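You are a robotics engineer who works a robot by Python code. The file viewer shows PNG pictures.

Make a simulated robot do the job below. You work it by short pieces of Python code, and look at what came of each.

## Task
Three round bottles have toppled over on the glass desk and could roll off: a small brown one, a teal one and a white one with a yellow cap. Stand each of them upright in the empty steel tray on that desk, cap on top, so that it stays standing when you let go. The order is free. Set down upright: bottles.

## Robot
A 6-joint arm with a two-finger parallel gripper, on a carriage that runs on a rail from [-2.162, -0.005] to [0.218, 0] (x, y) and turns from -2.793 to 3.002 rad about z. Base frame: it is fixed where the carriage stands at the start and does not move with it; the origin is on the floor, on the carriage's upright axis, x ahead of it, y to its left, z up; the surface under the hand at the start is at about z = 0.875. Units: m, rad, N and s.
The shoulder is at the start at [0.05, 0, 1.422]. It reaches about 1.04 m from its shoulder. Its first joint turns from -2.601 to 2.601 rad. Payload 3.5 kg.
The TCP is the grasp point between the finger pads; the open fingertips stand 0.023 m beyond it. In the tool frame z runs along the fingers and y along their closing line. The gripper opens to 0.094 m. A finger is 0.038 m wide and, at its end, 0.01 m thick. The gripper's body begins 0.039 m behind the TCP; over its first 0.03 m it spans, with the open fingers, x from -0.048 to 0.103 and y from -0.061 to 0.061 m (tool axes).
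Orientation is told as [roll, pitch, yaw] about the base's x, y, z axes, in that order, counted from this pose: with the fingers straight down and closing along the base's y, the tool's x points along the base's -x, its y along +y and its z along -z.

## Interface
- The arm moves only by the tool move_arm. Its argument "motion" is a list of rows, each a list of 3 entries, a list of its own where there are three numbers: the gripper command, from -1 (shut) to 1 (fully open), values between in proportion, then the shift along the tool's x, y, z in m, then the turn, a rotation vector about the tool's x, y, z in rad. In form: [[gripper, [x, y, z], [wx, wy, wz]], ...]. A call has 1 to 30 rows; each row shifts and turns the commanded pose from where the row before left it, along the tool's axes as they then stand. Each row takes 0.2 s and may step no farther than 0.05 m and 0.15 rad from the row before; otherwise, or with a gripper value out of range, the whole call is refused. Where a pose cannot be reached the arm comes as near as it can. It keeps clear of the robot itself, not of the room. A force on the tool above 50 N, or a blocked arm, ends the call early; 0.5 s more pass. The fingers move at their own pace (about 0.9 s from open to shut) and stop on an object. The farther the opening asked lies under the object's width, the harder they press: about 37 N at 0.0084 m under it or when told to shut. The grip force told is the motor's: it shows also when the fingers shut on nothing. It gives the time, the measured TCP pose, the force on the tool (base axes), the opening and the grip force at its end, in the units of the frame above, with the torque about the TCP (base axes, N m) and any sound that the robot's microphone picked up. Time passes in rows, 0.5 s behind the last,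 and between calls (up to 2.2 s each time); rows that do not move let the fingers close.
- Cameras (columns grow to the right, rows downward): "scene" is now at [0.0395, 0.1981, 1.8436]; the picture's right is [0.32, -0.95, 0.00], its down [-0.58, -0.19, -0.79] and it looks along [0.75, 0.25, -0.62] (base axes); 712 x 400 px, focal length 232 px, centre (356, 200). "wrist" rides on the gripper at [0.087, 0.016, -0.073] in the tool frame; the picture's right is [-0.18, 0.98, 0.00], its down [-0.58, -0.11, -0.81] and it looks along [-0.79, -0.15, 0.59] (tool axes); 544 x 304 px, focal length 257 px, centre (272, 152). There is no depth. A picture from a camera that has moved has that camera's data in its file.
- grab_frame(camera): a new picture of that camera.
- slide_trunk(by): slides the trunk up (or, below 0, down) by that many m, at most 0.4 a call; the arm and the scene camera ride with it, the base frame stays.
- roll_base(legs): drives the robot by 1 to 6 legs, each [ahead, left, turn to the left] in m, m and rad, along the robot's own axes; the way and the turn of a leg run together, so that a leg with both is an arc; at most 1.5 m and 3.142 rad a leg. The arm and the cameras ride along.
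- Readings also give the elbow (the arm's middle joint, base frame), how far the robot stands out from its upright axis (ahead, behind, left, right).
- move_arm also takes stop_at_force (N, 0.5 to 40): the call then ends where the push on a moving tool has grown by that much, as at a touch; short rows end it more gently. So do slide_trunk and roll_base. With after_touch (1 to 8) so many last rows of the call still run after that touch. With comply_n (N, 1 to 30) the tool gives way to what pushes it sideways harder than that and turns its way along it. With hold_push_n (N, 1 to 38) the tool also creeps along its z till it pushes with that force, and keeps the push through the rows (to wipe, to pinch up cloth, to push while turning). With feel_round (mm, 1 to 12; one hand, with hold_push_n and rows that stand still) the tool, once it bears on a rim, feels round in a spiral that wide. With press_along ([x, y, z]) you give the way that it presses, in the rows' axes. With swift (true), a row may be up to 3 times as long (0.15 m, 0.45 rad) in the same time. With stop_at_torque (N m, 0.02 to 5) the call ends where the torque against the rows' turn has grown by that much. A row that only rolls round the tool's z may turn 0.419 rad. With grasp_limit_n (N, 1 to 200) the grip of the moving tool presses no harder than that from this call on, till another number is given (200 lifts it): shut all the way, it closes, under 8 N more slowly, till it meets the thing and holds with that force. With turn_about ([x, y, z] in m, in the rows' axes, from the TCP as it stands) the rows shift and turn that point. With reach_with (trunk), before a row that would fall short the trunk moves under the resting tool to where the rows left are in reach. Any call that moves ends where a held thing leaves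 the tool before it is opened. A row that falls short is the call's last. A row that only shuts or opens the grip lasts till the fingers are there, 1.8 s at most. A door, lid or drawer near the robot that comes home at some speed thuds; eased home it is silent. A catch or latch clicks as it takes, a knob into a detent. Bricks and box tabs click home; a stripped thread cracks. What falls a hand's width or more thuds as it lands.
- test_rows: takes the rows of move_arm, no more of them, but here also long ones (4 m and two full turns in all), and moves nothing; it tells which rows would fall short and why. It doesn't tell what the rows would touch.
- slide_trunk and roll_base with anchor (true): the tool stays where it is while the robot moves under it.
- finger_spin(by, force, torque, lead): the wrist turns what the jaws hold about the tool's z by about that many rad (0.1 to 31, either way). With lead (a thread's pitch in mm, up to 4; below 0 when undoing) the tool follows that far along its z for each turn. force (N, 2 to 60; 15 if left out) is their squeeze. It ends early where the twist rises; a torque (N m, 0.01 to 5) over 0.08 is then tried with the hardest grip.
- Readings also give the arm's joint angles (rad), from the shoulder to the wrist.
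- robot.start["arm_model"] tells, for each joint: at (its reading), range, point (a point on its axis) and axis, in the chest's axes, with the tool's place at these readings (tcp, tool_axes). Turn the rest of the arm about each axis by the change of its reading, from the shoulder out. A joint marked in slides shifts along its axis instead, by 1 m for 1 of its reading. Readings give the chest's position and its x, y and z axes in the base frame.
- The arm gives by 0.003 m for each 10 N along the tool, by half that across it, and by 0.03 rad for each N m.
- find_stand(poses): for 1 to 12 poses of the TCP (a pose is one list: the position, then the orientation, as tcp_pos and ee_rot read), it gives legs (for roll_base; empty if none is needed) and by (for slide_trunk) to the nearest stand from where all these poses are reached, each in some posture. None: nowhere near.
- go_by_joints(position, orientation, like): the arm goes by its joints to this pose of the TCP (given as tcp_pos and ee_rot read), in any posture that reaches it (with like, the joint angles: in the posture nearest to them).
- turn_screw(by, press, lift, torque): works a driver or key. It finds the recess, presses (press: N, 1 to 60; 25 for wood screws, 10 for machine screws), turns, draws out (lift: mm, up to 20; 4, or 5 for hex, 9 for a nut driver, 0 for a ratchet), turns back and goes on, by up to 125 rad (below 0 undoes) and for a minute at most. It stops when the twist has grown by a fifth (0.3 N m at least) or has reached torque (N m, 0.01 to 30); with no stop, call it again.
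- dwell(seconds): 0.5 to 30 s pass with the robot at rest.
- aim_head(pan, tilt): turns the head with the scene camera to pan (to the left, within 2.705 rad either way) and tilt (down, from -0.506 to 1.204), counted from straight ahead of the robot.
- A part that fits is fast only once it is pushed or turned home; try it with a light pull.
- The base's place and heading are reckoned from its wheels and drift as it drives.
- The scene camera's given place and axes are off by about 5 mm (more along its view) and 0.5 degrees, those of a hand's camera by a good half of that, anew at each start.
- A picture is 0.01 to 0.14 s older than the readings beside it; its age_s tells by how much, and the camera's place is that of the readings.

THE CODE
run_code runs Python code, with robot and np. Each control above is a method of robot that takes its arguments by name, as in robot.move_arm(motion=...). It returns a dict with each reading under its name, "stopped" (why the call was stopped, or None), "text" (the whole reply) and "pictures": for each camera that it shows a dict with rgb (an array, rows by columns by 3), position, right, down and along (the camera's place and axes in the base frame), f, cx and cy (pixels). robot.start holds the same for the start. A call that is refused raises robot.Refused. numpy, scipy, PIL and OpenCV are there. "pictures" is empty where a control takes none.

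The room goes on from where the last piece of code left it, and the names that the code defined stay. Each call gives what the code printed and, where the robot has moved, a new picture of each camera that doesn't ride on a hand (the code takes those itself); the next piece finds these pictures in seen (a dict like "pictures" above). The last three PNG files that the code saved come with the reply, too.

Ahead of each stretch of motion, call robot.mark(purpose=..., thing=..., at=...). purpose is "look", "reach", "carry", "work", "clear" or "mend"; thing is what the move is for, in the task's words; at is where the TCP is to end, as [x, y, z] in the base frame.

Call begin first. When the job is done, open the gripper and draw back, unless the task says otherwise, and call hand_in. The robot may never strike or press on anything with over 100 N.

Request:
begin()

```text
The code runs in /workdir/runs/start0.
time_s: 0.0
tcp_pos: [0.5538, -0.336, 1.2497]
ee_rot: [0.0, 0.002, -0.002]
wrist_force: [-0.7, 0.4, 0.8]
torque: [0.03, 0.03, -0.02]
opening: 0.0941
gripper_force: 0.0
joint angles: [0.588, 0.0, 0.098, 0.108, 0.0, -1.571, -0.588]
elbow: [0.4731, -0.28, 1.4227]
trunk travel left (down, up): [-0.947, 0.023]
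robot x, y, heading: [0.0014, 0.0054, 0.002]
stands out: [0.605, 2.372, 0.264, 0.397]
chest position: [0.0003, 0.0004, 1.421]
chest axes: [[1.0, 0.0, 0.0], [0.0, 1.0, 0.0], [0.0, 0.0, 1.0]]
head pan, tilt: [0.321, 0.663]
at 0 s; pictures: scene
```

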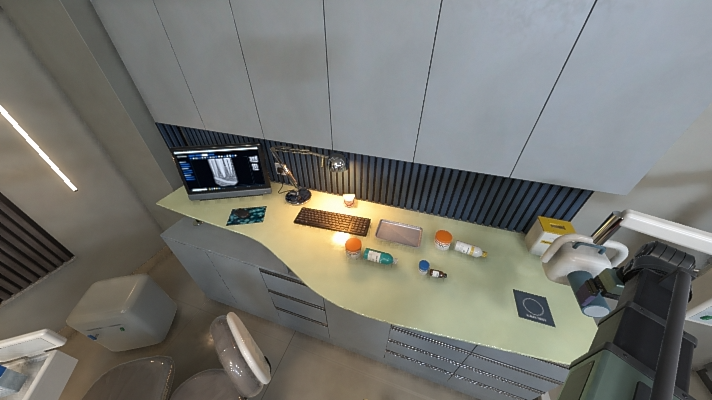

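```python
import json
from PIL import Image
s=robot.start
for k,v in s.items():
    if k not in('pictures',): print(k, v)
for k,p in s['pictures'].items():
    print(k,{a:b for a,b in p.items() if a!='rgb'})
def save(p,name,box=None,sc=1):
    im=Image.fromarray(np.asarray(p['rgb']).astype(np.uint8))
    if box: im=im.crop(box)
    im=im.resize((int(im.width*sc),int(im.height*sc)),Image.LANCZOS)
    im.save(name)
r=robot.grab_frame(camera='scene'); print(r.keys())
S0=r['pictures']['scene']
save(S0,'a.png',(320,190,520,310),6)
r=robot.grab_frame(camera='wrist'); W0=r['pictures']['wrist']
print({a:b for a,b in W0.items() if a!='rgb'})
save(W0,'b.png',None,2)
```

```text
stopped None
text time_s: 0.0
tcp_pos: [0.5538, -0.336, 1.2497]
ee_rot: [0.0, 0.002, -0.002]
wrist_force: [-0.7, 0.4, 0.8]
torque: [0.03, 0.03, -0.02]
opening: 0.0941
gripper_force: 0.0
joint angles: [0.588, 0.0, 0.098, 0.108, 0.0, -1.571, -0.588]
elbow: [0.4731, -0.28, 1.4227]
trunk travel left (down, up): [-0.947, 0.023]
robot x, y, heading: [0.0014, 0.0054, 0.002]
stands out: [0.605, 2.372, 0.264, 0.397]
chest position: [0.0003, 0.0004, 1.421]
chest axes: [[1.0, 0.0, 0.0], [0.0, 1.0, 0.0], [0.0, 0.0, 1.0]]
head pan, tilt: [0.321, 0.663]
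time_s 0.0
tcp_pos [0.5538, -0.336, 1.2497]
ee_rot [0.0, 0.002, -0.002]
wrist_force [-0.7, 0.4, 0.8]
torque [0.03, 0.03, -0.02]
opening 0.0941
gripper_force 0.0
joint angles [0.588, 0.0, 0.098, 0.108, 0.0, -1.571, -0.588]
elbow [0.4731, -0.28, 1.4227]
trunk travel left (down, up) [-0.947, 0.023]
robot x, y, heading [0.0014, 0.0054, 0.002]
stands out [0.605, 2.372, 0.264, 0.397]
chest position [0.0003, 0.0004, 1.421]
chest axes [[1.0, 0.0, 0.0], [0.0, 1.0, 0.0], [0.0, 0.0, 1.0]]
head pan, tilt [0.321, 0.663]
arm_model {'at': [0.58748, 0.0, 0.09704, 0.10838, 0.0, -1.5708, -0.58748], 'range': [[-2.56563, 2.56563], [0.0, 0.0], [0.0, 0.24435], [0.0, 0.24435], [-2.86234, 2.86234], [-2.00713, 2.00713], [-3.00197, 3.00197]], 'point': [[0.05, 0.0, -0.11], [0.05, 0.0, 0.0], [0.3639, -0.209, 0.0], [0.4708, -0.2802, 0.0], [0.4708, -0.2802, 0.0], [0.554, -0.3356, 0.0], [0.554, -0.3356, -0.065]], 'axis': [[0.0, 0.0, -1.0], [0.0, 0.0, 0.0], [0.8324, -0.5542, 0.0], [0.8324, -0.5542, 0.0], [0.8324, -0.5542, 0.0], [-0.5542, -0.8324, 0.0001], [-0.0001, 0.0, -1.0]], 'slides': [False, False, True, True, False, False, False], 'tcp': [0.554, -0.3356, -0.172], 'tool_axes': [[-1.0, 0.0, 0.0001], [0.0, 1.0, 0.0], [-0.0001, 0.0, -1.0]]}
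scene {'position': array([0.0395, 0.1981, 1.8436]), 'right': array([ 0.3155, -0.9489,  0.    ]), 'down': array([-0.5845, -0.1943, -0.7878]), 'along': array([ 0.7476,  0.2485, -0.6159]), 'f': 232.5, 'cx': 356.0, 'cy': 200.0, 'age_s': 0.021}
wrist {'position': array([ 0.4673, -0.3194,  1.3232]), 'right': array([1.827e-01, 9.832e-01, 3.000e-04]), 'down': array([ 0.581 , -0.1082,  0.8068]), 'along': array([ 0.7932, -0.1473, -0.5909]), 'f': 257.2, 'cx': 272.0, 'cy': 152.0, 'age_s': 0.037}
dict_keys(['stopped', 'text', 'taken', 'pictures'])
{'position': array([ 0.4673, -0.3194,  1.3232]), 'right': array([1.827e-01, 9.832e-01, 3.000e-04]), 'down': array([ 0.581 , -0.1082,  0.8068]), 'along': array([ 0.7932, -0.1473, -0.5909]), 'f': 257.2, 'cx': 272.0, 'cy': 152.0, 'age_s': 0.037}
at 0 s; pictures: a.png, b.png
```

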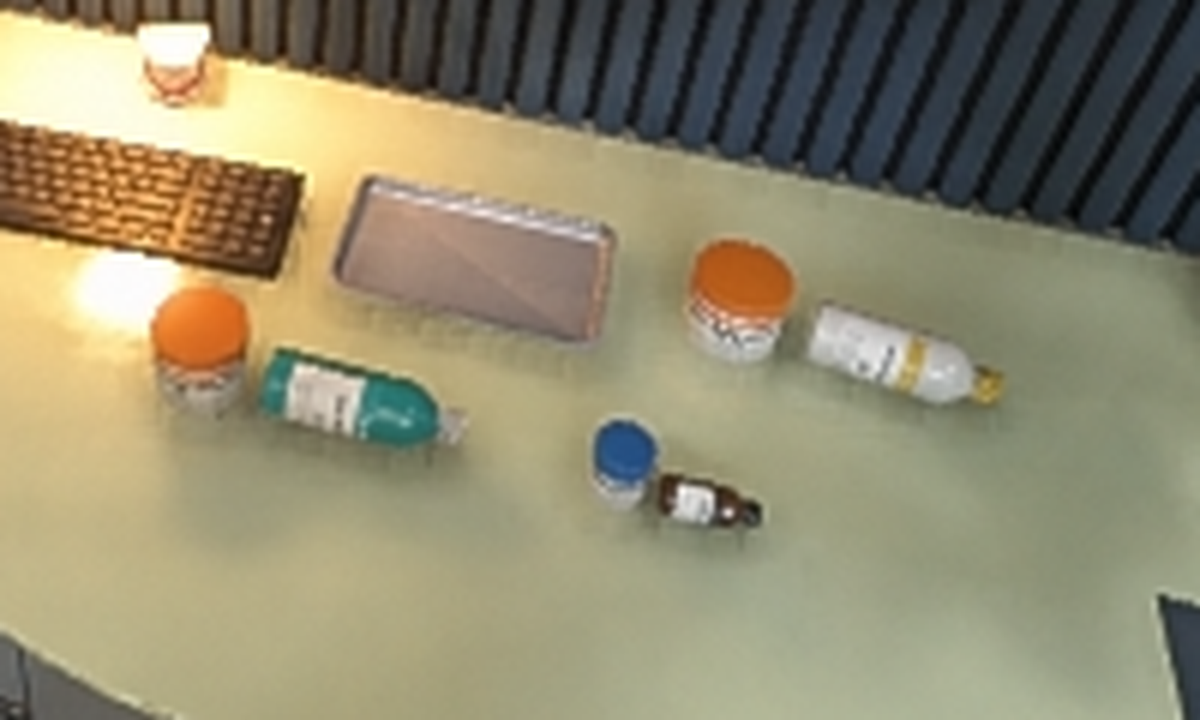

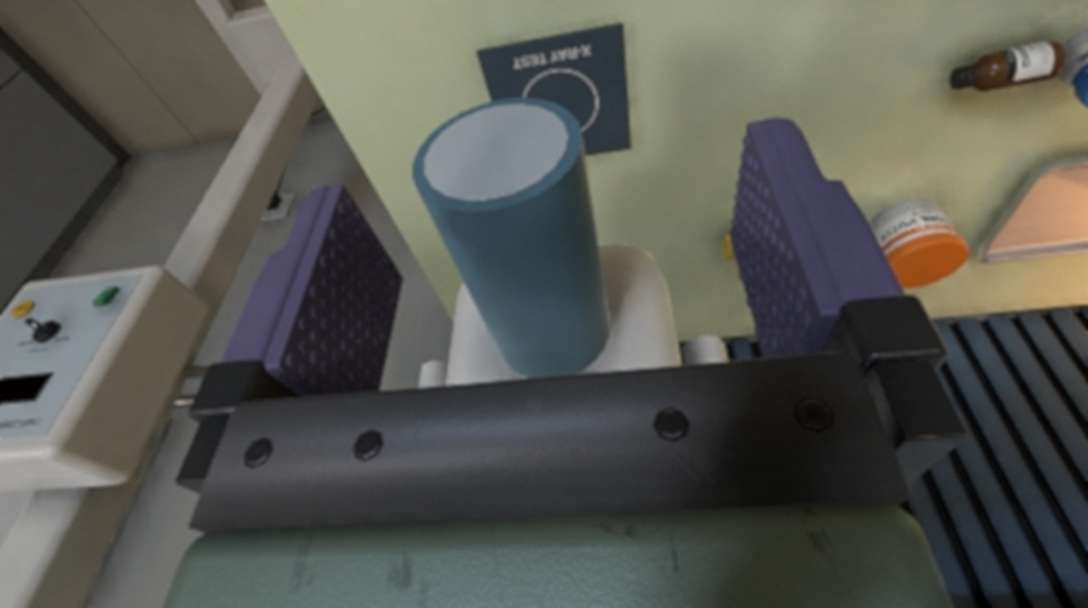

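```python
save(S0,'a.png',None,2.4)
save(S0,'b.png',(500,170,712,400),5)
def ray(p,u,v):
    d=np.array(p['along'])+np.array(p['right'])*(u-p['cx'])/p['f']+np.array(p['down'])*(v-p['cy'])/p['f']
    return np.array(p['position']),d/np.linalg.norm(d)
def hit(p,u,v,z):
    o,d=ray(p,u,v); return o+d*(z-o[2])/d[2]
def proj(p,X):
    d=np.array(X)-np.array(p['position']); z=d@np.array(p['along'])
    return np.stack([p['cx']+p['f']*(d@np.array(p['right']))/z,p['cy']+p['f']*(d@np.array(p['down']))/z],-1)
def tri(obs):
    A=np.zeros((3,3));b=np.zeros(3)
    for p,u,v in obs:
        o,d=ray(p,u,v);M=np.eye(3)-np.outer(d,d);A+=M;b+=M@o
    X=np.linalg.solve(A,b)
    return X,[np.round(proj(p,X)-[u,v],1) for p,u,v in obs]
np.set_printoptions(precision=4,suppress=True)
c=lambda x,y:(320+x/6,190+y/6)
for n,(x,y,z) in dict(trayBL=(365,175,.895),trayBR=(618,228,.895),trayFR=(598,345,.895),trayFL=(330,280,.895),tealB=(268,380,.905),tealC=(465,428,.905),brB=(660,495,.892),brC=(762,515,.892),whB=(815,332,.9),whC=(1002,388,.9),jar1=(200,325,.95),jar2=(742,278,.95),blue=(625,450,.93)).items():
    print(n,hit(S0,*c(x,y),z))
print(tri([(S0,*c(762,515)),(W0,951/2,78/2)]))
print(tri([(S0,*c(742,278)),(W0,925/2,260/2)]))
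print(tri([(S0,*c(1160,596)),(W0,631/2,149/2)]))
```

```text
trayBL [1.0609 0.3808 0.895 ]
trayBR [1.0646 0.1336 0.895 ]
trayFR [0.9121 0.1358 0.895 ]
trayFL [0.9126 0.3779 0.895 ]
tealB [0.7762 0.3967 0.905 ]
tealC [0.7798 0.2299 0.905 ]
brB [0.7748 0.0721 0.892 ]
brC [ 0.7813 -0.005   0.892 ]
whB [ 0.9826 -0.0433  0.9   ]
whC [ 0.9676 -0.1927  0.9   ]
jar1 [0.7783 0.4578 0.95  ]
jar2 [0.9769 0.0292 0.95  ]
blue [0.7789 0.1063 0.93  ]
(array([ 0.7837, -0.0059,  0.8871]), [array([-0. ,  0.2]), array([-0. ,  0.7])])
(array([0.9867, 0.0276, 0.9368]), [array([-0.2,  0.5]), array([-0.2,  1.3])])
(array([ 0.8106, -0.2921,  0.882 ]), [array([ 0., -0.]), array([-0., -0.])])
at 0 s; pictures: a.png, b.png
```

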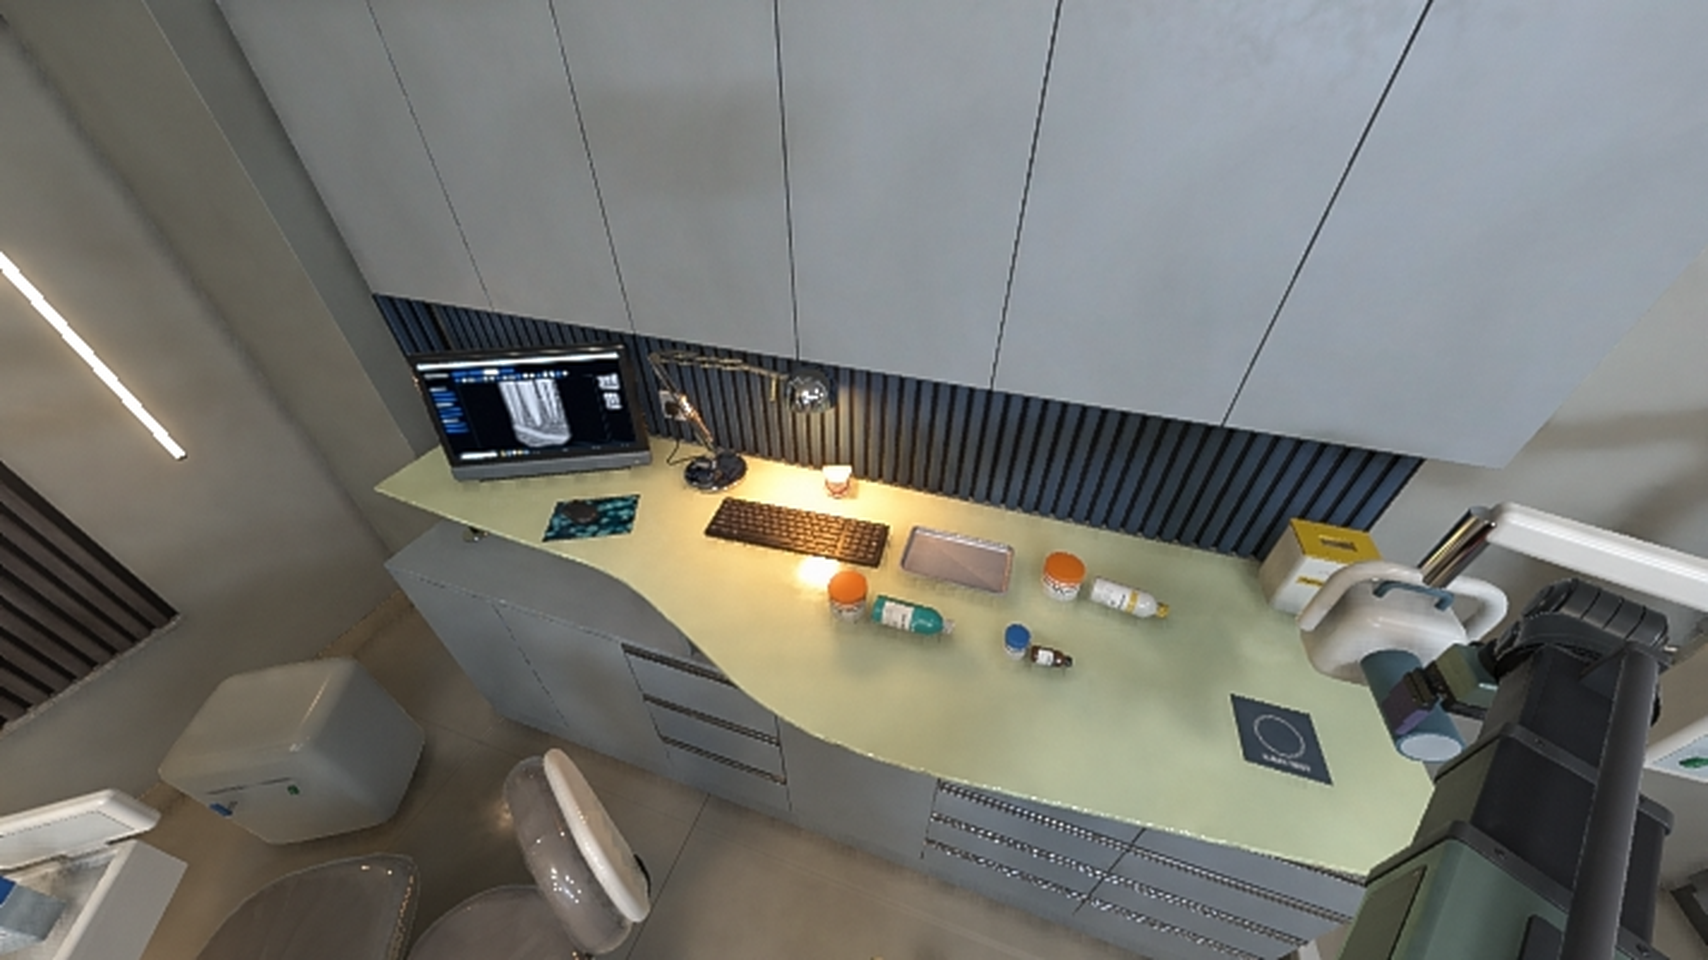

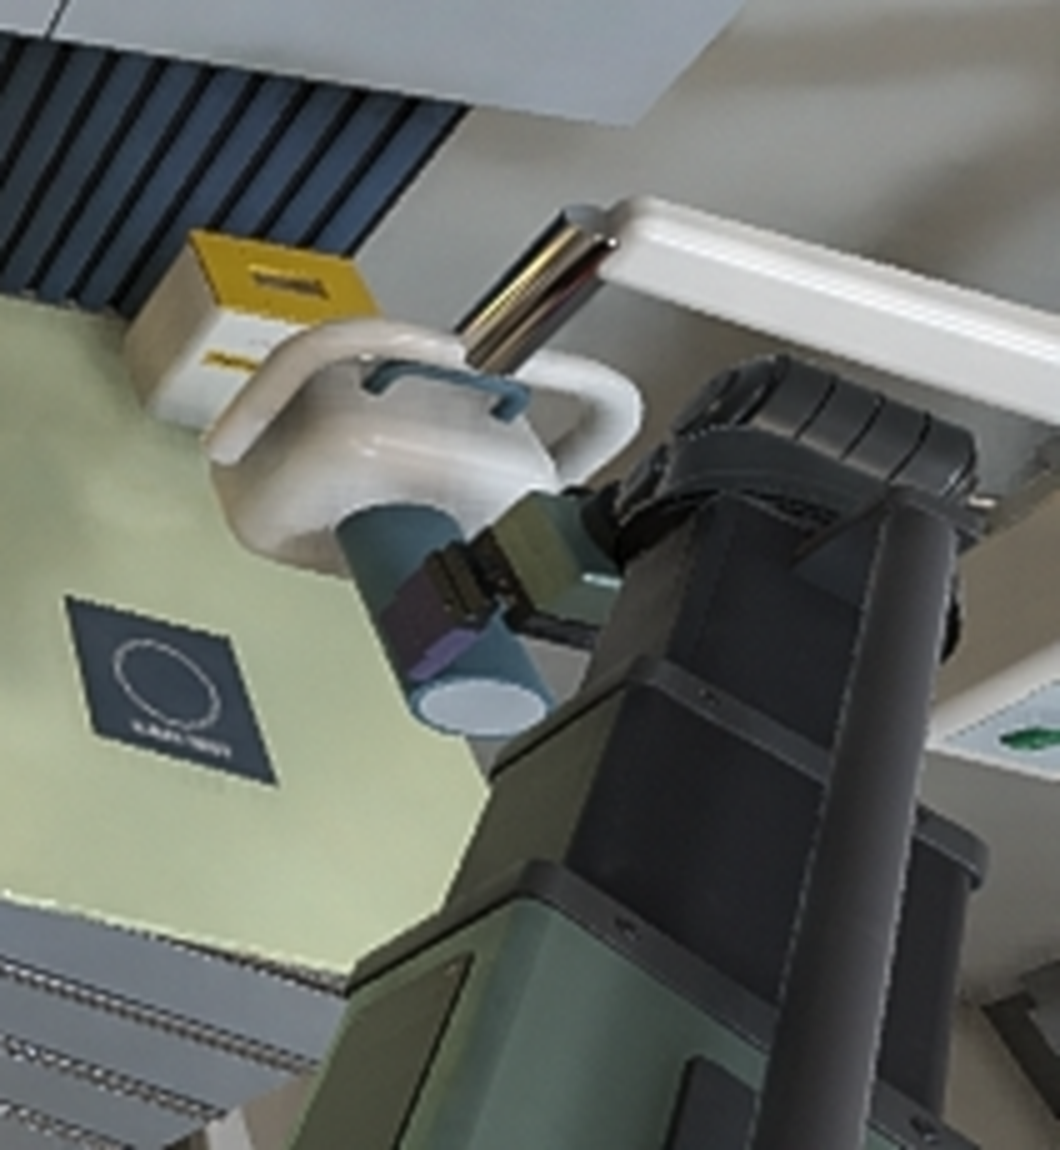

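```python
for rows in ([[1,[0,0.4,0],[0,0,0]],[1,[0,0,0.03],[0,0,0]],[1,[0,0,0.03],[0,0,0]],[1,[0,0,0.05],[0,0,0]],[1,[0,0,0.1],[0,0,0]],[1,[0,0,0.1],[0,0,0]]],):
    r=robot.test_rows(motion=rows); print(r)
c2=lambda x,y:(500+x/5,170+y/5)
print('cone',tri([(S0,*c2(482,706)),(W0,497/2,153/2)]))
c3=lambda x,y:(x/2.4,y/2.4)
for n,(x,y) in dict(e1=(1365,875),e2=(940,778),e3=(780,715),e4=(640,590),w1=(1255,560),w2=(900,488),e5=(1435,790)).items(): print(n,hit(S0,*c3(x,y),0.875))
for z in (1.2,1.25,1.3,1.35,1.4,1.45): print(z,'cab',hit(S0,*c3(993,389),z),hit(S0,*c3(1503,467),z),hit(S0,*c3(1425,460),z),'lamp',hit(S0,*c3(810,395),z))
print(robot.find_stand(poses=[[0.975,-0.14,0.91,0,-0.45,1.57],[0.99,0.33,0.99,0,1.1,1.57]]))
```

```text
{'stopped': None, 'text': "would fall short: row 2, 3, 4, 5, 6 (row 2: the arm can't take that pose from this posture; short by 0.031 m and 0.0 rad; no clear posture reaches the last pose from here; with reach_with the robot looks for a place from which the rows are in reach)", 'would fall short': "row 2, 3, 4, 5, 6 (row 2: the arm can't take that pose from this posture; short by 0.031 m and 0.0 rad; no clear posture reaches the last pose from here; with reach_with the robot looks for a place from which the rows are in reach)", 'pictures': {}}
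cone (array([ 0.5725, -0.3553,  1.1785]), [array([-0. , -0.3]), array([-0.3, -0.9])])
e1 [ 0.5533 -0.427   0.875 ]
e2 [0.4916 0.1973 0.875 ]
e3 [0.509  0.4978 0.875 ]
e4 [0.6815 0.92   0.875 ]
w1 [ 1.2227 -0.414   0.875 ]
w2 [1.2209 0.4578 0.875 ]
e5 [ 0.7301 -0.5804  0.875 ]
1.2 cab [1.256  0.2568 1.2   ] [ 1.2544 -0.7173  1.2   ] [ 1.2345 -0.5848  1.2   ] lamp [1.0928 0.657  1.2   ]
1.25 cab [1.1615 0.2523 1.25  ] [ 1.16   -0.6462  1.25  ] [ 1.1417 -0.524   1.25  ] lamp [1.0109 0.6214 1.25  ]
1.3 cab [1.067  0.2477 1.3   ] [ 1.0656 -0.5751  1.3   ] [ 1.0489 -0.4632  1.3   ] lamp [0.9291 0.5857 1.3   ]
1.35 cab [0.9725 0.2432 1.35  ] [ 0.9712 -0.504   1.35  ] [ 0.956  -0.4023  1.35  ] lamp [0.8473 0.5501 1.35  ]
1.4 cab [0.878  0.2386 1.4   ] [ 0.8769 -0.4329  1.4   ] [ 0.8632 -0.3415  1.4   ] lamp [0.7655 0.5144 1.4   ]
1.45 cab [0.7835 0.234  1.45  ] [ 0.7825 -0.3618  1.45  ] [ 0.7703 -0.2807  1.45  ] lamp [0.6836 0.4788 1.45  ]
{'stopped': None, 'text': 'legs: None\nby: None', 'legs': None, 'by': None, 'pictures': {}}
at 0 s; pictures: scene
```

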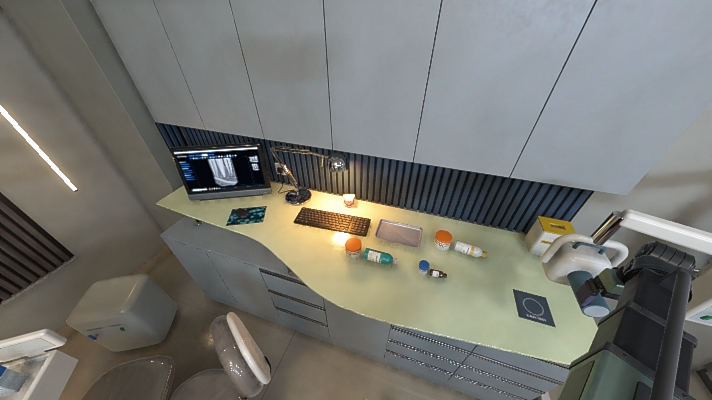

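```python
from scipy.spatial.transform import Rotation as Rot, Slerp
R0=np.diag([-1.,1,-1])
def Rof(e): return Rot.from_euler('xyz',e).as_matrix()@R0
def eof(R): return Rot.from_matrix(R@R0.T).as_euler('xyz')
LT=0.172
def rz(a): return Rot.from_rotvec([0,0,a]).as_matrix()
def ry(a): return Rot.from_rotvec([0,a,0]).as_matrix()
def rx(a): return Rot.from_rotvec([a,0,0]).as_matrix()
def fk(q,sh,zc):
    q1,rad,q5,q6,q7=q
    R=rz(-q1)@rx(q5)@ry(-(q6+np.pi/2))@rz(-q7)@R0
    w=np.array([sh[0]+rad*np.cos(q1),sh[1]-rad*np.sin(q1),zc])
    return w+LT*R[:,2],R
def ik(p,R,sh):
    w=np.array(p)-LT*R[:,2]; d=w[:2]-np.array(sh[:2]); q1=-np.arctan2(d[1],d[0]); rad=np.hypot(*d)
    M=rz(q1)@R@R0.T
    a,b,c_=Rot.from_matrix(M).as_euler('XYZ')
    return np.array([q1,rad,a,-b-np.pi/2,-c_]),w[2]
print(fk([0.58748,0.6055,0,-1.5708,-0.58748],(0.05,0),1.421))
for sh in ((0.05,0),(0.2,0)):
  for p,e in (([0.975,-0.14,0.91],[0,-0.45,1.5]),([0.78,0.29,0.91],[0,-0.45,1.57]),([0.78,0.04,0.907],[0,-0.55,1.64]),([0.99,0.33,0.99],[0,1.12,1.57]),([0.99,0.33,0.99],[0,1.12,2.3]),([0.99,0.18,0.99],[0,1.12,2.3]),([0.99,0.18,0.99],[0,1.12,2.8])):
    print(sh,p,e,ik(p,Rof(e),sh), robot.find_stand(poses=[p+e])['text'].replace('\n',' ') if sh[0]<0.1 else '')
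```

```text
(array([ 0.554 , -0.3356,  1.249 ]), array([[-1.,  0., -0.],
       [-0.,  1.,  0.],
       [ 0.,  0., -1.]]))
(0.05, 0) [0.975, -0.14, 0.91] [0, -0.45, 1.5] (array([ 0.2293,  0.9444,  0.4451, -1.6395, -1.7137]), np.float64(1.0648769016046604)) legs: None by: None
(0.05, 0) [0.78, 0.29, 0.91] [0, -0.45, 1.57] (array([-0.2867,  0.761 ,  0.4338, -1.4472, -1.3106]), np.float64(1.0648769016046604)) legs: None by: None
(0.05, 0) [0.78, 0.04, 0.907] [0, -0.55, 1.64] (array([ 0.0674,  0.7379,  0.5458, -1.642 , -1.6874]), np.float64(1.053634217794235)) legs: None by: None
(0.05, 0) [0.99, 0.33, 0.99] [0, 1.12, 1.57] (array([-0.4761,  1.0578, -1.0719, -1.9967, -1.3494]), np.float64(1.0649373807595945)) legs: None by: None
(0.05, 0) [0.99, 0.33, 0.99] [0, 1.12, 2.3] (array([-0.4891,  0.948 , -1.1085, -1.3551, -1.677 ]), np.float64(1.0649373807595945)) legs: None by: None
(0.05, 0) [0.99, 0.18, 0.99] [0, 1.12, 2.3] (array([-0.3394,  0.8875, -1.0887, -1.2217, -1.7479]), np.float64(1.0649373807595945)) legs: None by: None
(0.05, 0) [0.99, 0.18, 0.99] [0, 1.12, 2.8] (array([-0.2841,  0.8273, -0.8801, -0.7531, -2.1134]), np.float64(1.0649373807595945)) legs: None by: None
(0.2, 0) [0.975, -0.14, 0.91] [0, -0.45, 1.5] (array([ 0.2719,  0.7991,  0.4421, -1.6578, -1.7524]), np.float64(1.0648769016046604)) 
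(0.2, 0) [0.78, 0.29, 0.91] [0, -0.45, 1.57] (array([-0.3553,  0.6186,  0.4251, -1.4186, -1.2476]), np.float64(1.0648769016046604)) 
(0.2, 0) [0.78, 0.04, 0.907] [0, -0.55, 1.64] (array([ 0.0846,  0.5883,  0.5447, -1.6509, -1.7022]), np.float64(1.053634217794235)) 
(0.2, 0) [0.99, 0.33, 0.99] [0, 1.12, 1.57] (array([-0.5504,  0.927 , -1.0541, -2.0616, -1.3091]), np.float64(1.0649373807595945)) 
(0.2, 0) [0.99, 0.33, 0.99] [0, 1.12, 2.3] (array([-0.5753,  0.8186, -1.1153, -1.4324, -1.6383]), np.float64(1.0649373807595945)) 
(0.2, 0) [0.99, 0.18, 0.99] [0, 1.12, 2.3] (array([-0.4062,  0.7477, -1.0988, -1.2811, -1.7156]), np.float64(1.0649373807595945)) 
(0.2, 0) [0.99, 0.18, 0.99] [0, 1.12, 2.8] (array([-0.3455,  0.6846, -0.919 , -0.8012, -2.0589]), np.float64(1.0649373807595945))
at 0 s; pictures: scene
```

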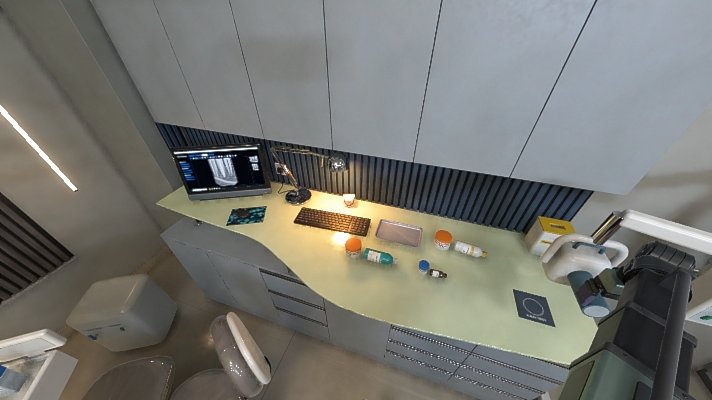

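```python
def rows_from(p0,Ra,poses,g):
    rows=[];p=np.array(p0,float);R=Ra
    gs=g if np.ndim(g) else [g]*len(poses)
    for (p1,R1),gg in zip(poses,gs):
        rows.append([float(gg),(R.T@(p1-p)).tolist(),Rot.from_matrix(R.T@R1).as_rotvec().tolist()]);p=p1;R=R1
    return rows
p0=np.array(s['tcp_pos']);Ra=Rof(s['ee_rot'])
q0,zc=ik(p0,Ra,(0.05,0));print(q0,zc)
def jpath(qs,sh,zc,n):
    out=[]
    for a,b in zip(qs[:-1],qs[1:]):
        for t in np.linspace(0,1,n+1)[1:]: out.append(fk(np.array(a)*(1-t)+np.array(b)*t,sh,zc))
    return out
qs=[q0,[0.08,0.59,0.545,-1.65,-1.70],[-0.4,0.75,-1.1,-1.28,-1.7],[-0.57,0.88,-1.1,-1.9,-1.3]]
print(robot.test_rows(motion=rows_from(p0,Ra,jpath(qs,(0.05,0),zc,8),1))['text'])
for z in (1.421,1.371,1.321,1.221,1.121,1.071,1.021,0.971):
    p,R=fk(qs[1],(0.05,0),z); print(z,robot.find_stand(poses=[p.tolist()+eof(R).tolist()])['text'].replace('\n',' '))
for dz in (0.002,0.005,0.01,0.02,-0.01):
    print(dz,robot.test_rows(motion=[[1,[0,0.1,dz],[0,0,0]]])['text'])
```

```text
[ 0.5879  0.6059 -0.0011 -1.5725 -0.5859] 1.4216996560001147
would fall short: row 8, 9, 10, 11, 13, 14, 24 (row 8: the arm can't take that pose from this posture; short by 0.013 m and 0.052 rad; no clear posture reaches the last pose from here; with reach_with the robot looks for a place from which the rows are in reach)
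1.421 legs: [] by: 0.0
1.371 legs: None by: None
1.321 legs: [] by: -0.1
1.221 legs: [] by: -0.2
1.121 legs: [] by: -0.3
1.071 legs: None by: None
1.021 legs: [] by: -0.4
0.971 legs: None by: None
0.002 every row is in reach
0.005 would fall short: row 1 (row 1: the arm can't take that pose from this posture; short by 0.032 m and 0.0 rad; no clear posture reaches the last pose from here; with reach_with the robot looks for a place from which the rows are in reach)
0.01 would fall short: row 1 (row 1: the arm can't take that pose from this posture; short by 0.078 m and 0.0 rad; no clear posture reaches the last pose from here; with reach_with the robot looks for a place from which the rows are in reach)
0.02 would fall short: row 1 (row 1: the arm can't take that pose from this posture; short by 0.091 m and 0.0 rad; no clear posture reaches the last pose from here; with reach_with the robot looks for a place from which the rows are in reach)
-0.01 would fall short: row 1 (row 1: the arm can't take that pose from this posture; short by 0.089 m and 0.0 rad; no clear posture reaches the last pose from here; with reach_with the robot looks for a place from which the rows are in reach)
at 0 s; pictures: scene
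```

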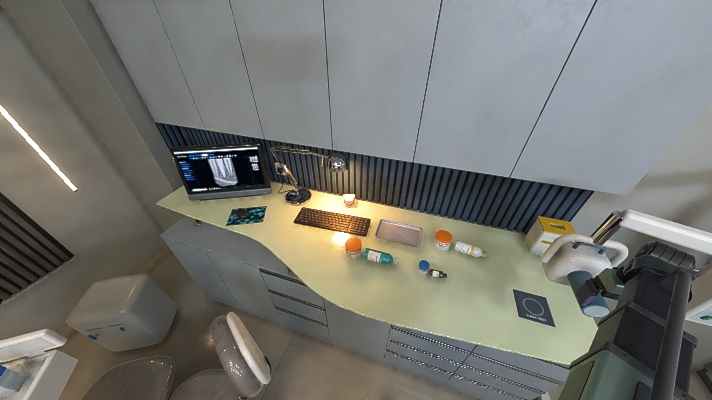

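```python
q0=np.array([0.58748,0.6055,0,-1.5708,-0.58748]);zc=1.421
p0,Ra=fk(q0,(0.05,0),zc)
for qq in ([0.08,0.59,0.545,-1.65,-1.70],[0.08,0.59,0.545,-1.57,-1.57],[0.08,0.59,0.45,-1.65,-1.70],[0.08,0.59,0.7,-1.65,-1.70],[-0.4,0.75,-1.1,-1.28,-1.7],[-0.57,0.88,-1.1,-1.9,-1.3],[-0.57,0.88,-1.1,-1.5,-1.6],[-0.3,0.88,-0.9,-.75,-2.1]):
    print(qq,robot.test_rows(motion=rows_from(p0,Ra,jpath([q0,qq],(0.05,0),zc,28),1))['text'][:200])
```

```text
[0.08, 0.59, 0.545, -1.65, -1.7] every row is in reach
[0.08, 0.59, 0.545, -1.57, -1.57] every row is in reach
[0.08, 0.59, 0.45, -1.65, -1.7] every row is in reach
[0.08, 0.59, 0.7, -1.65, -1.7] every row is in reach
[-0.4, 0.75, -1.1, -1.28, -1.7] every row is in reach
[-0.57, 0.88, -1.1, -1.9, -1.3] would fall short: row 28 (row 28: joint 2, 3 at its end (1 is at the shoulder); short by 0.036 m and 0.052 rad; no clear posture reaches the last pose from here; with reach_with the robot looks for a 
[-0.57, 0.88, -1.1, -1.5, -1.6] would fall short: row 16, 25, 28 (row 16: the arm can't take that pose from this posture; short by 0.011 m and 0.035 rad; no clear posture reaches the last pose from here; with reach_with the robot lo
[-0.3, 0.88, -0.9, -0.75, -2.1] would fall short: row 28 (row 28: joint 2, 3 at its end (1 is at the shoulder); short by 0.037 m and 0.105 rad; no clear posture reaches the last pose from here; with reach_with the robot looks for a
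at 0 s; pictures: scene
```

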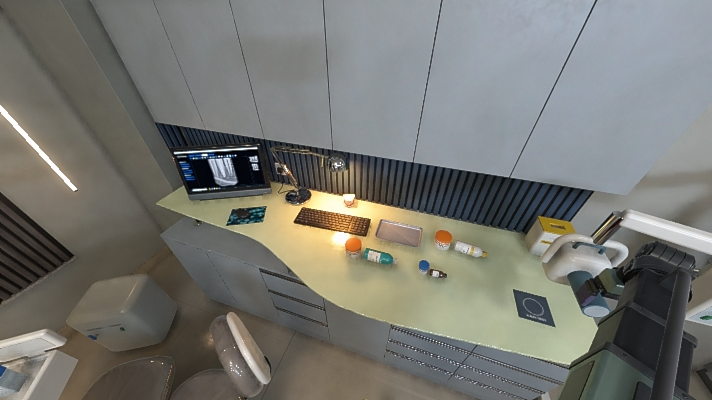

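```python
import time
t=time.time()
def ok(rows): return robot.test_rows(motion=rows)['text'].startswith('every')
for qq in ([0.3,0.6,0,-1.5708,-0.58],[0.08,0.59,0.545,-1.65,-1.70],[-0.57,0.8,-1.1,-1.5,-1.6]):
    res=[]
    for dz in (-0.003,-0.002,-0.001,0,0.001,0.002,0.003):
        P=jpath([q0,qq],(0.05,0),zc,28)
        P=[(p+[0,0,dz*(i+1)/28],R) for i,(p,R) in enumerate(P)]
        res.append((dz,robot.test_rows(motion=rows_from(p0,Ra,P,1))['text'].split('(')[0][:50]))
    print(qq,res,time.time()-t)
```

```text
[0.3, 0.6, 0, -1.5708, -0.58] [(-0.003, 'would fall short: row 28 '), (-0.002, 'would fall short: row 28 '), (-0.001, 'every row is in reach'), (0, 'every row is in reach'), (0.001, 'every row is in reach'), (0.002, 'would fall short: row 16 '), (0.003, 'would fall short: row 16 ')] 2.4413414001464844
[0.08, 0.59, 0.545, -1.65, -1.7] [(-0.003, 'would fall short: row 28 '), (-0.002, 'every row is in reach'), (-0.001, 'every row is in reach'), (0, 'every row is in reach'), (0.001, 'every row is in reach'), (0.002, 'would fall short: row 16, 28 '), (0.003, 'would fall short: row 14 ')] 5.263409614562988
[-0.57, 0.8, -1.1, -1.5, -1.6] [(-0.003, 'every row is in reach'), (-0.002, 'every row is in reach'), (-0.001, 'every row is in reach'), (0, 'would fall short: row 16, 25 '), (0.001, 'would fall short: row 16, 21, 24, 26, 28 '), (0.002, 'would fall short: row 16, 21, 24, 26, 28 '), (0.003, 'would fall short: row 14, 16, 19, 21, 23, 25, 26, ')] 8.184876918792725
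at 0 s; pictures: scene
```

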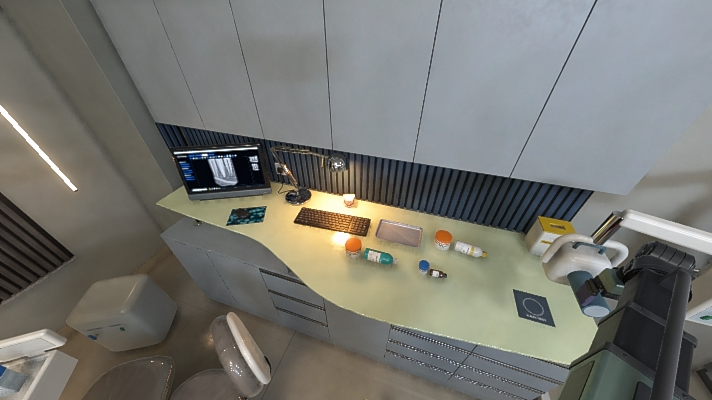

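```python
for L in (0.162,0.164,0.166,0.167,0.168,0.169,0.170,0.171,0.172):
    LT=L; p0,Ra=fk(q0,(0.05,0),zc)
    print(L,[robot.test_rows(motion=rows_from(p0,Ra,jpath([q0,qq],(0.05,0),zc,28),1))['text'].split('(')[0][:50] for qq in ([0.5,0.6,-1.7,-1.5,-1.6],[-0.57,0.8,-1.1,-1.5,-1.6],[0.5,0.6,2.4,-1.5,-1.6])])
```

```text
0.162 ['every row is in reach', 'would fall short: row 28 ', 'would fall short: row 9, 15, 19, 22, 26, 28 ']
0.164 ['would fall short: row 19 ', 'would fall short: row 28 ', 'would fall short: row 9, 18, 22, 26, 28 ']
0.166 ['every row is in reach', 'every row is in reach', 'would fall short: row 15, 20, 27 ']
0.167 ['would fall short: row 24 ', 'every row is in reach', 'would fall short: row 19, 24, 28 ']
0.168 ['would fall short: row 28 ', 'every row is in reach', 'would fall short: row 20, 28 ']
0.169 ['every row is in reach', 'every row is in reach', 'would fall short: row 23 ']
0.17 ['every row is in reach', 'every row is in reach', 'would fall short: row 28 ']
0.171 ['every row is in reach', 'every row is in reach', 'every row is in reach']
0.172 ['every row is in reach', 'would fall short: row 16, 25 ', 'every row is in reach']
at 0 s; pictures: scene
```

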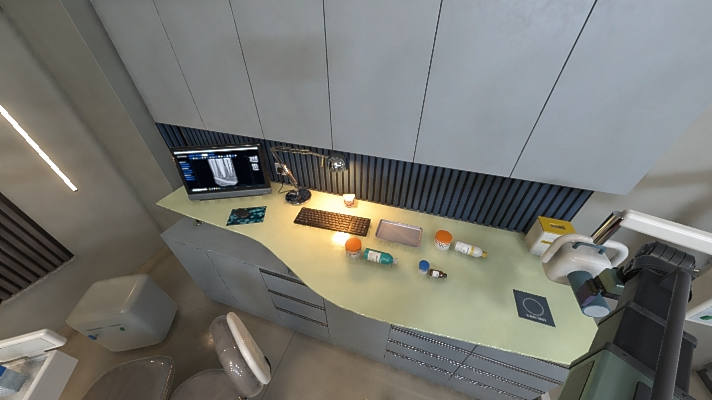

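```python
LT=0.171
print('yoke pivot',tri([(S0,*c2(218,450)),(W0,712/2,350/2)]))
print('head corner',tri([(S0,*c2(250,550)),(W0,645/2,255/2)]))
print('cone root',tri([(S0,*c2(395,535)),(W0,555/2,340/2)]))
for z in (1.0,1.05,1.1,1.15,1.2): print(z,hit(S0,*c2(203,440),z),hit(W0,726/2,345/2,z))
# average several frames to cut the noise
def grab(cam,n=6):
    ps=[robot.grab_frame(camera=cam)['pictures'][cam] for i in range(n)]
    p=dict(ps[-1]);p['rgb']=np.mean([q['rgb'].astype(float) for q in ps],0).round().astype(np.uint8);return p
S0=grab('scene');W0=grab('wrist')
save(S0,'a.png',(410,215,500,290),12)
save(S0,'b.png',(340,210,430,275),12)
save(W0,'c.png',(344,0,544,170),5)
```

```text
yoke pivot (array([ 0.7419, -0.27  ,  1.1667]), [array([-0.2,  0.2]), array([-0.2,  0.7])])
head corner (array([ 0.7036, -0.302 ,  1.1178]), [array([ 0.1, -0.3]), array([ 0.1, -1. ])])
cone root (array([ 0.6915, -0.3546,  1.1784]), [array([ 0.4, -0.4]), array([ 0.6, -1.5])])
1.0 [ 0.9245 -0.3765  1.    ] [ 1.0223 -0.2016  1.    ]
1.05 [ 0.872  -0.3425  1.05  ] [ 0.9365 -0.2198  1.05  ]
1.1 [ 0.8196 -0.3084  1.1   ] [ 0.8506 -0.238   1.1   ]
1.15 [ 0.7671 -0.2743  1.15  ] [ 0.7647 -0.2563  1.15  ]
1.2 [ 0.7147 -0.2403  1.2   ] [ 0.6789 -0.2745  1.2   ]
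at 0 s; pictures: a.png, b.png, c.png
```

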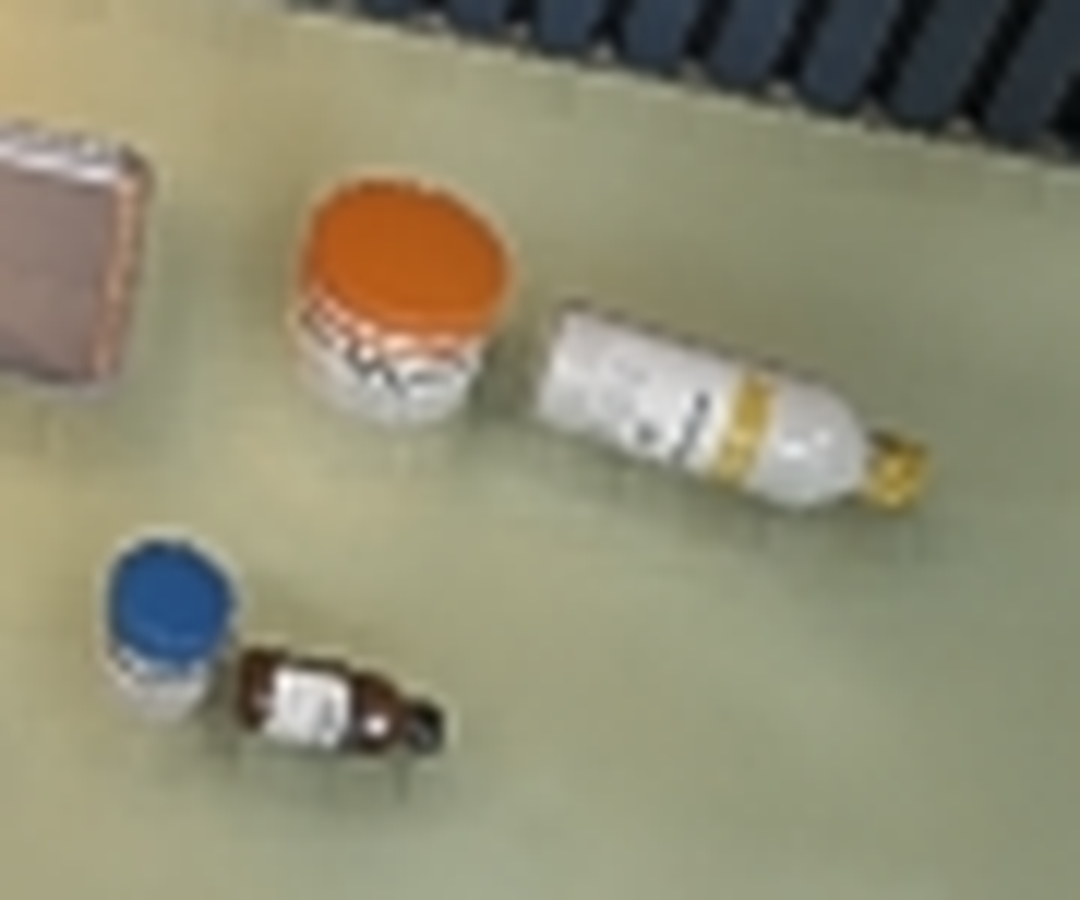

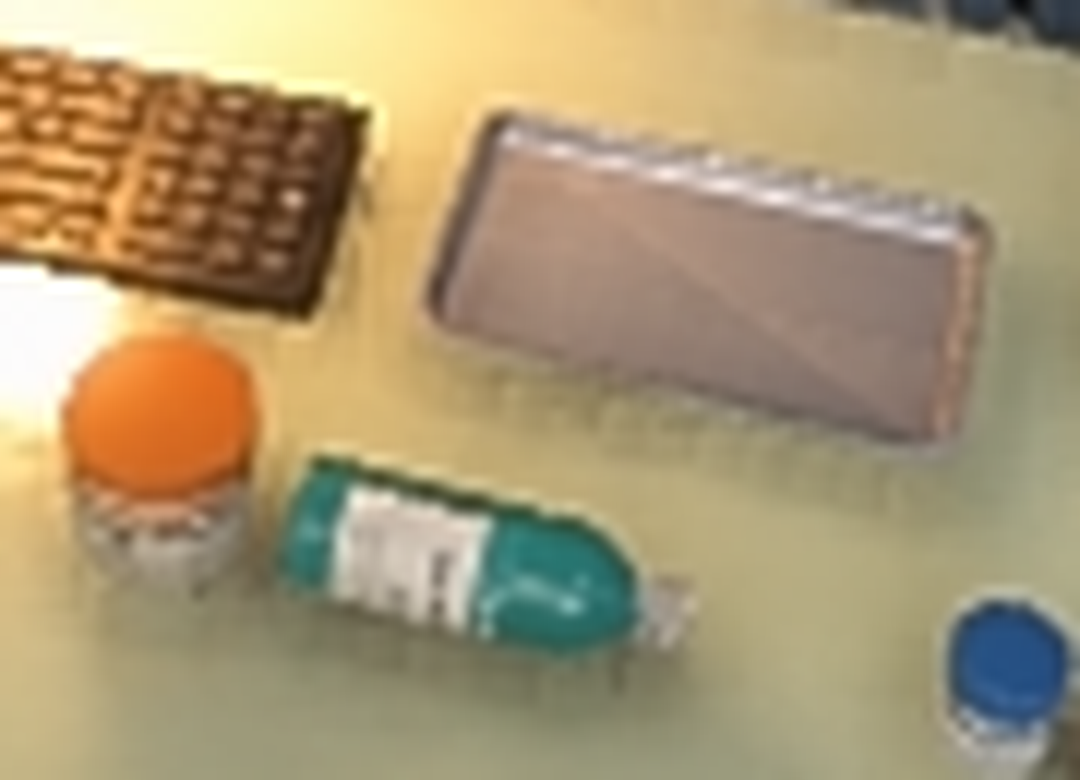

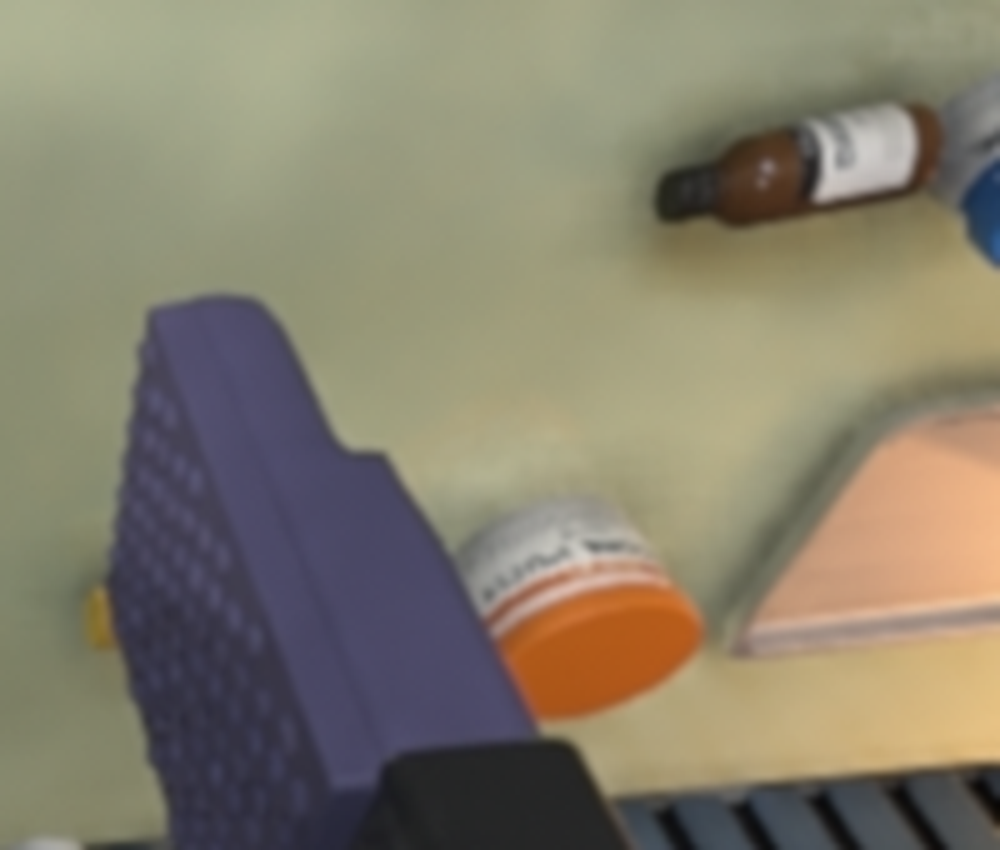

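```python
from PIL import ImageDraw
def overlay(p,name,lines,box=None,sc=2):
    im=Image.fromarray(np.asarray(p['rgb']).astype(np.uint8))
    if box is None: box=(0,0,im.width,im.height)
    im=im.crop(box);im=im.resize((int(im.width*sc),int(im.height*sc)),Image.BICUBIC)
    d=ImageDraw.Draw(im)
    for pts,col in lines:
        uv=(proj(p,np.array(pts))-np.array(box[:2]))*sc
        d.line([tuple(x) for x in uv],fill=col,width=1)
    im.save(name)
def armlines(q1,sh,zc,secs):
    Rr=rz(-q1);L=[([np.array([sh[0],sh[1],zc])+Rr@[r,0,0] for r in (0.2,secs[-1][0])],'red')]
    for r,w,h in secs:
        L.append(([np.array([sh[0],sh[1],zc])+Rr@[r,a*w,b*h] for a,b in ((1,1),(1,-1),(-1,-1),(-1,1),(1,1))],'yellow'))
    return L
Sb=dict(S0);Sb['rgb']=(255*(S0['rgb']/255.)**0.6)
overlay(Sb,'a.png',armlines(0.5875,(0.05,0),1.421,[(0.3,.06,.06),(0.4,.05,.05),(0.5,.04,.04),(0.6055,.04,.04)]),(500,170,712,400),5)
```

```text
at 0 s; pictures: a.png
```

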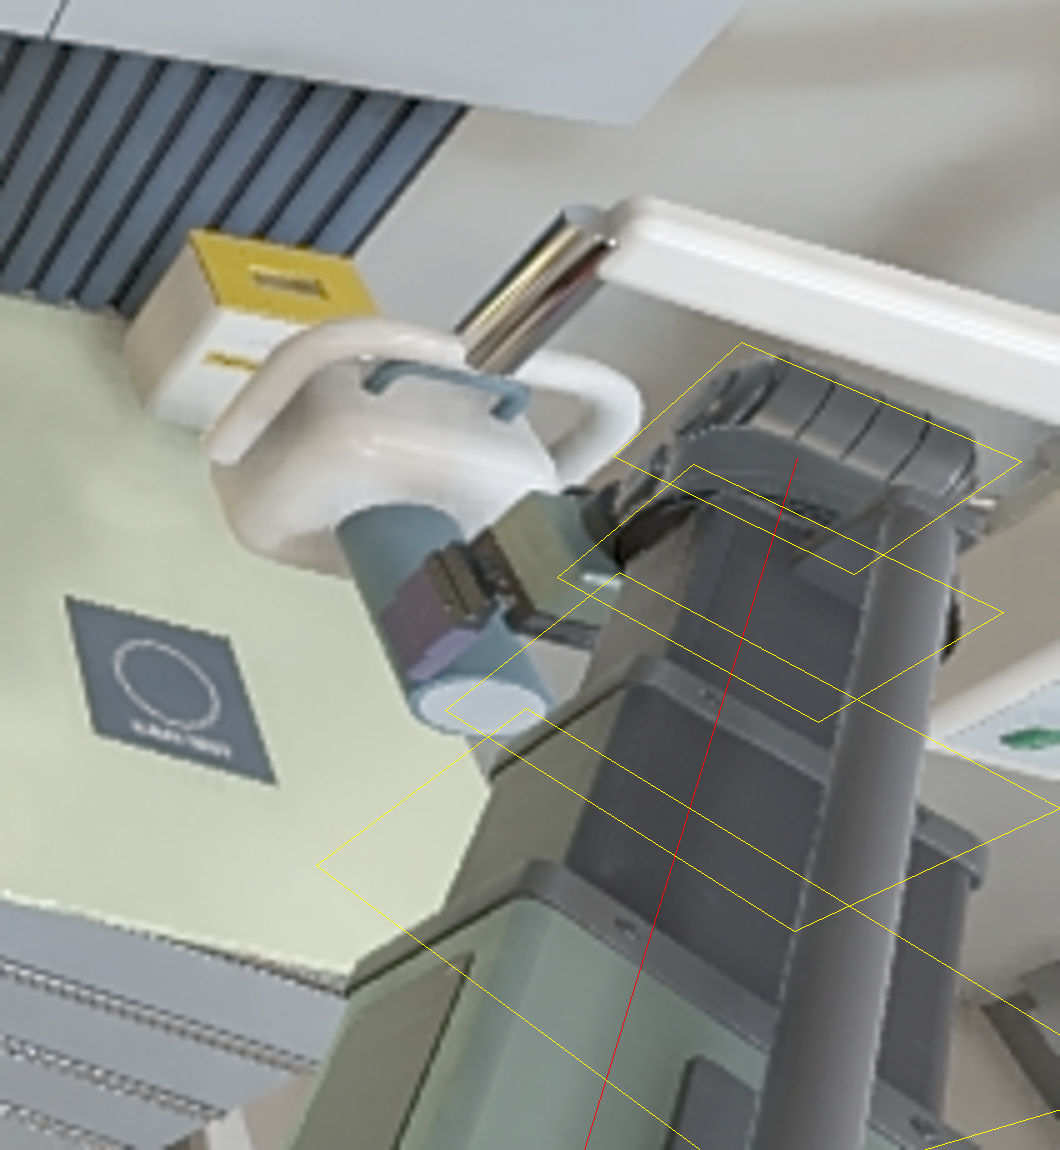

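```python
ST={'q':q0.copy(),'sh':np.array([0.05,0.0]),'zc':1.421,'g':1.0,'r':None}
def show(r):
    ST['r']=r
    print({k:r.get(k) for k in ('stopped','time_s','tcp_pos','ee_rot','wrist_force','torque','opening','gripper_force','joint angles','chest position','robot x, y, heading')})
    extra=[l for l in r['text'].split('\n') if l.split(':')[0] not in ('time_s','tcp_pos','ee_rot','wrist_force','torque','opening','gripper_force','joint angles','chest position','robot x, y, heading','elbow','trunk travel left (down, up)','stands out','chest axes','head pan, tilt')]
    if extra: print(extra)
from scipy.interpolate import make_interp_spline
def plan(qs,g=None,vmax=0.04,wmax=0.13,nmin=2,gspan=(0,1)):
    Q=np.array([ST['q']]+[np.array(q,float) for q in qs])
    F=lambda q:fk(q,ST['sh'],ST['zc'])
    def dist(a,b): return max(np.linalg.norm(a[0]-b[0])/vmax,Rot.from_matrix(a[1].T@b[1]).magnitude()/wmax)
    u=np.r_[0,np.cumsum([dist(F(a),F(b))+1e-6 for a,b in zip(Q[:-1],Q[1:])])]
    sp=make_interp_spline(u/u[-1],Q,k=min(2,len(Q)-1))
    uu=np.linspace(0,1,201);PP=[F(q) for q in sp(uu)]
    sl=np.r_[0,np.cumsum([dist(a,b)+1e-9 for a,b in zip(PP[:-1],PP[1:])])]
    n=max(nmin,int(np.ceil(sl[-1])))
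    while True:
        v=np.minimum(1,np.minimum(np.arange(1,n+1),np.arange(n,0,-1))/3.5)
        if v.sum()>=sl[-1]:break
        n+=1
    ss=np.cumsum(v)/v.sum()*sl[-1]
    qq=sp(np.interp(ss,sl,uu))
    g=ST['g'] if g is None else g
    gs=ST['g']+(g-ST['g'])*np.clip((np.arange(1,n+1)/n-gspan[0])/(gspan[1]-gspan[0]),0,1)
    rows=rows_from(*F(ST['q']),[F(q) for q in qq],gs)
    return rows,qq
def go(qs,g=None,kw={},**k):
    rows,qq=plan(qs,g,**k)
    t=robot.test_rows(motion=rows)['text']
    print(len(rows),'rows',t)
    if not t.startswith('every'): raise RuntimeError('not in reach')
    r=robot.move_arm(motion=rows,**kw);ST['q']=np.array(qq[-1]);ST['g']=rows[-1][0];show(r);return r
def trunk(by,**k):
    r=robot.slide_trunk(by=float(by),**k);ST['zc']=r['chest position'][2];show(r);return r
aW=np.radians(24)
qW,zW=ik([0.974,-0.127,0.906],Rof([0,-aW,np.pi/2-0.1]),(0.17,0));print(qW,zW)
q1=qW.copy();q1[0]=0.17;q1[1]=0.6055
robot.mark(purpose='reach',thing='white bottle with the yellow cap',at=[0.974,-0.127,0.906])
r=go([q1])
S1=grab('scene');W1=grab('wrist')
if r['stopped'] is None:
    r=robot.roll_base(legs=[[0.12,0,0]]);show(r);print(r['text'])
S2=grab('scene');W2=grab('wrist')
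save(W2,'a.png',None,2);save(S2,'b.png',None,2.4)
```

```text
[ 0.2414  0.8209  0.4152 -1.6281 -1.7001] 1.062216273256885
15 rows every row is in reach
{'stopped': None, 'time_s': 3.4, 'tcp_pos': [0.6488, -0.033, 1.2649], 'ee_rot': [0.003, -0.418, 1.54], 'wrist_force': [0.4, 1.2, 0.0], 'torque': [-0.03, -0.02, -0.01], 'opening': 0.0941, 'gripper_force': 0.1, 'joint angles': [0.169, 0.0, 0.098, 0.108, 0.414, -1.63, -1.696], 'chest position': [0.0003, 0.0004, 1.4209], 'robot x, y, heading': [0.0014, 0.0054, 0.002]}
["joints allow a turn about the tool's z of: [4.712, -1.222]"]
{'stopped': None, 'time_s': 4.9, 'tcp_pos': [0.7672, -0.0336, 1.2648], 'ee_rot': [0.006, -0.42, 1.538], 'wrist_force': [-0.9, 0.1, -0.1], 'torque': [-0.02, 0.04, 0.03], 'opening': 0.0941, 'gripper_force': 0.0, 'joint angles': [0.171, 0.0, 0.098, 0.108, 0.415, -1.63, -1.696], 'chest position': [0.1183, 0.0001, 1.422], 'robot x, y, heading': [0.1213, -0.0012, -0.003]}
time_s: 4.9
tcp_pos: [0.7672, -0.0336, 1.2648]
ee_rot: [0.006, -0.42, 1.538]
wrist_force: [-0.9, 0.1, -0.1]
torque: [-0.02, 0.04, 0.03]
opening: 0.0941
gripper_force: 0.0
joint angles: [0.171, 0.0, 0.098, 0.108, 0.415, -1.63, -1.696]
elbow: [0.665, -0.0842, 1.4237]
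trunk travel left (down, up): [-0.947, 0.023]
robot x, y, heading: [0.1213, -0.0012, -0.003]
stands out: [0.711, 2.489, 0.264, 0.219]
chest position: [0.1183, 0.0001, 1.422]
chest axes: [[1.0, 0.0, -0.0004], [0.0, 1.0, 0.0], [0.0004, 0.0, 1.0]]
head pan, tilt: [0.321, 0.663]
at 5 s; pictures: scene, a.png, b.png
```

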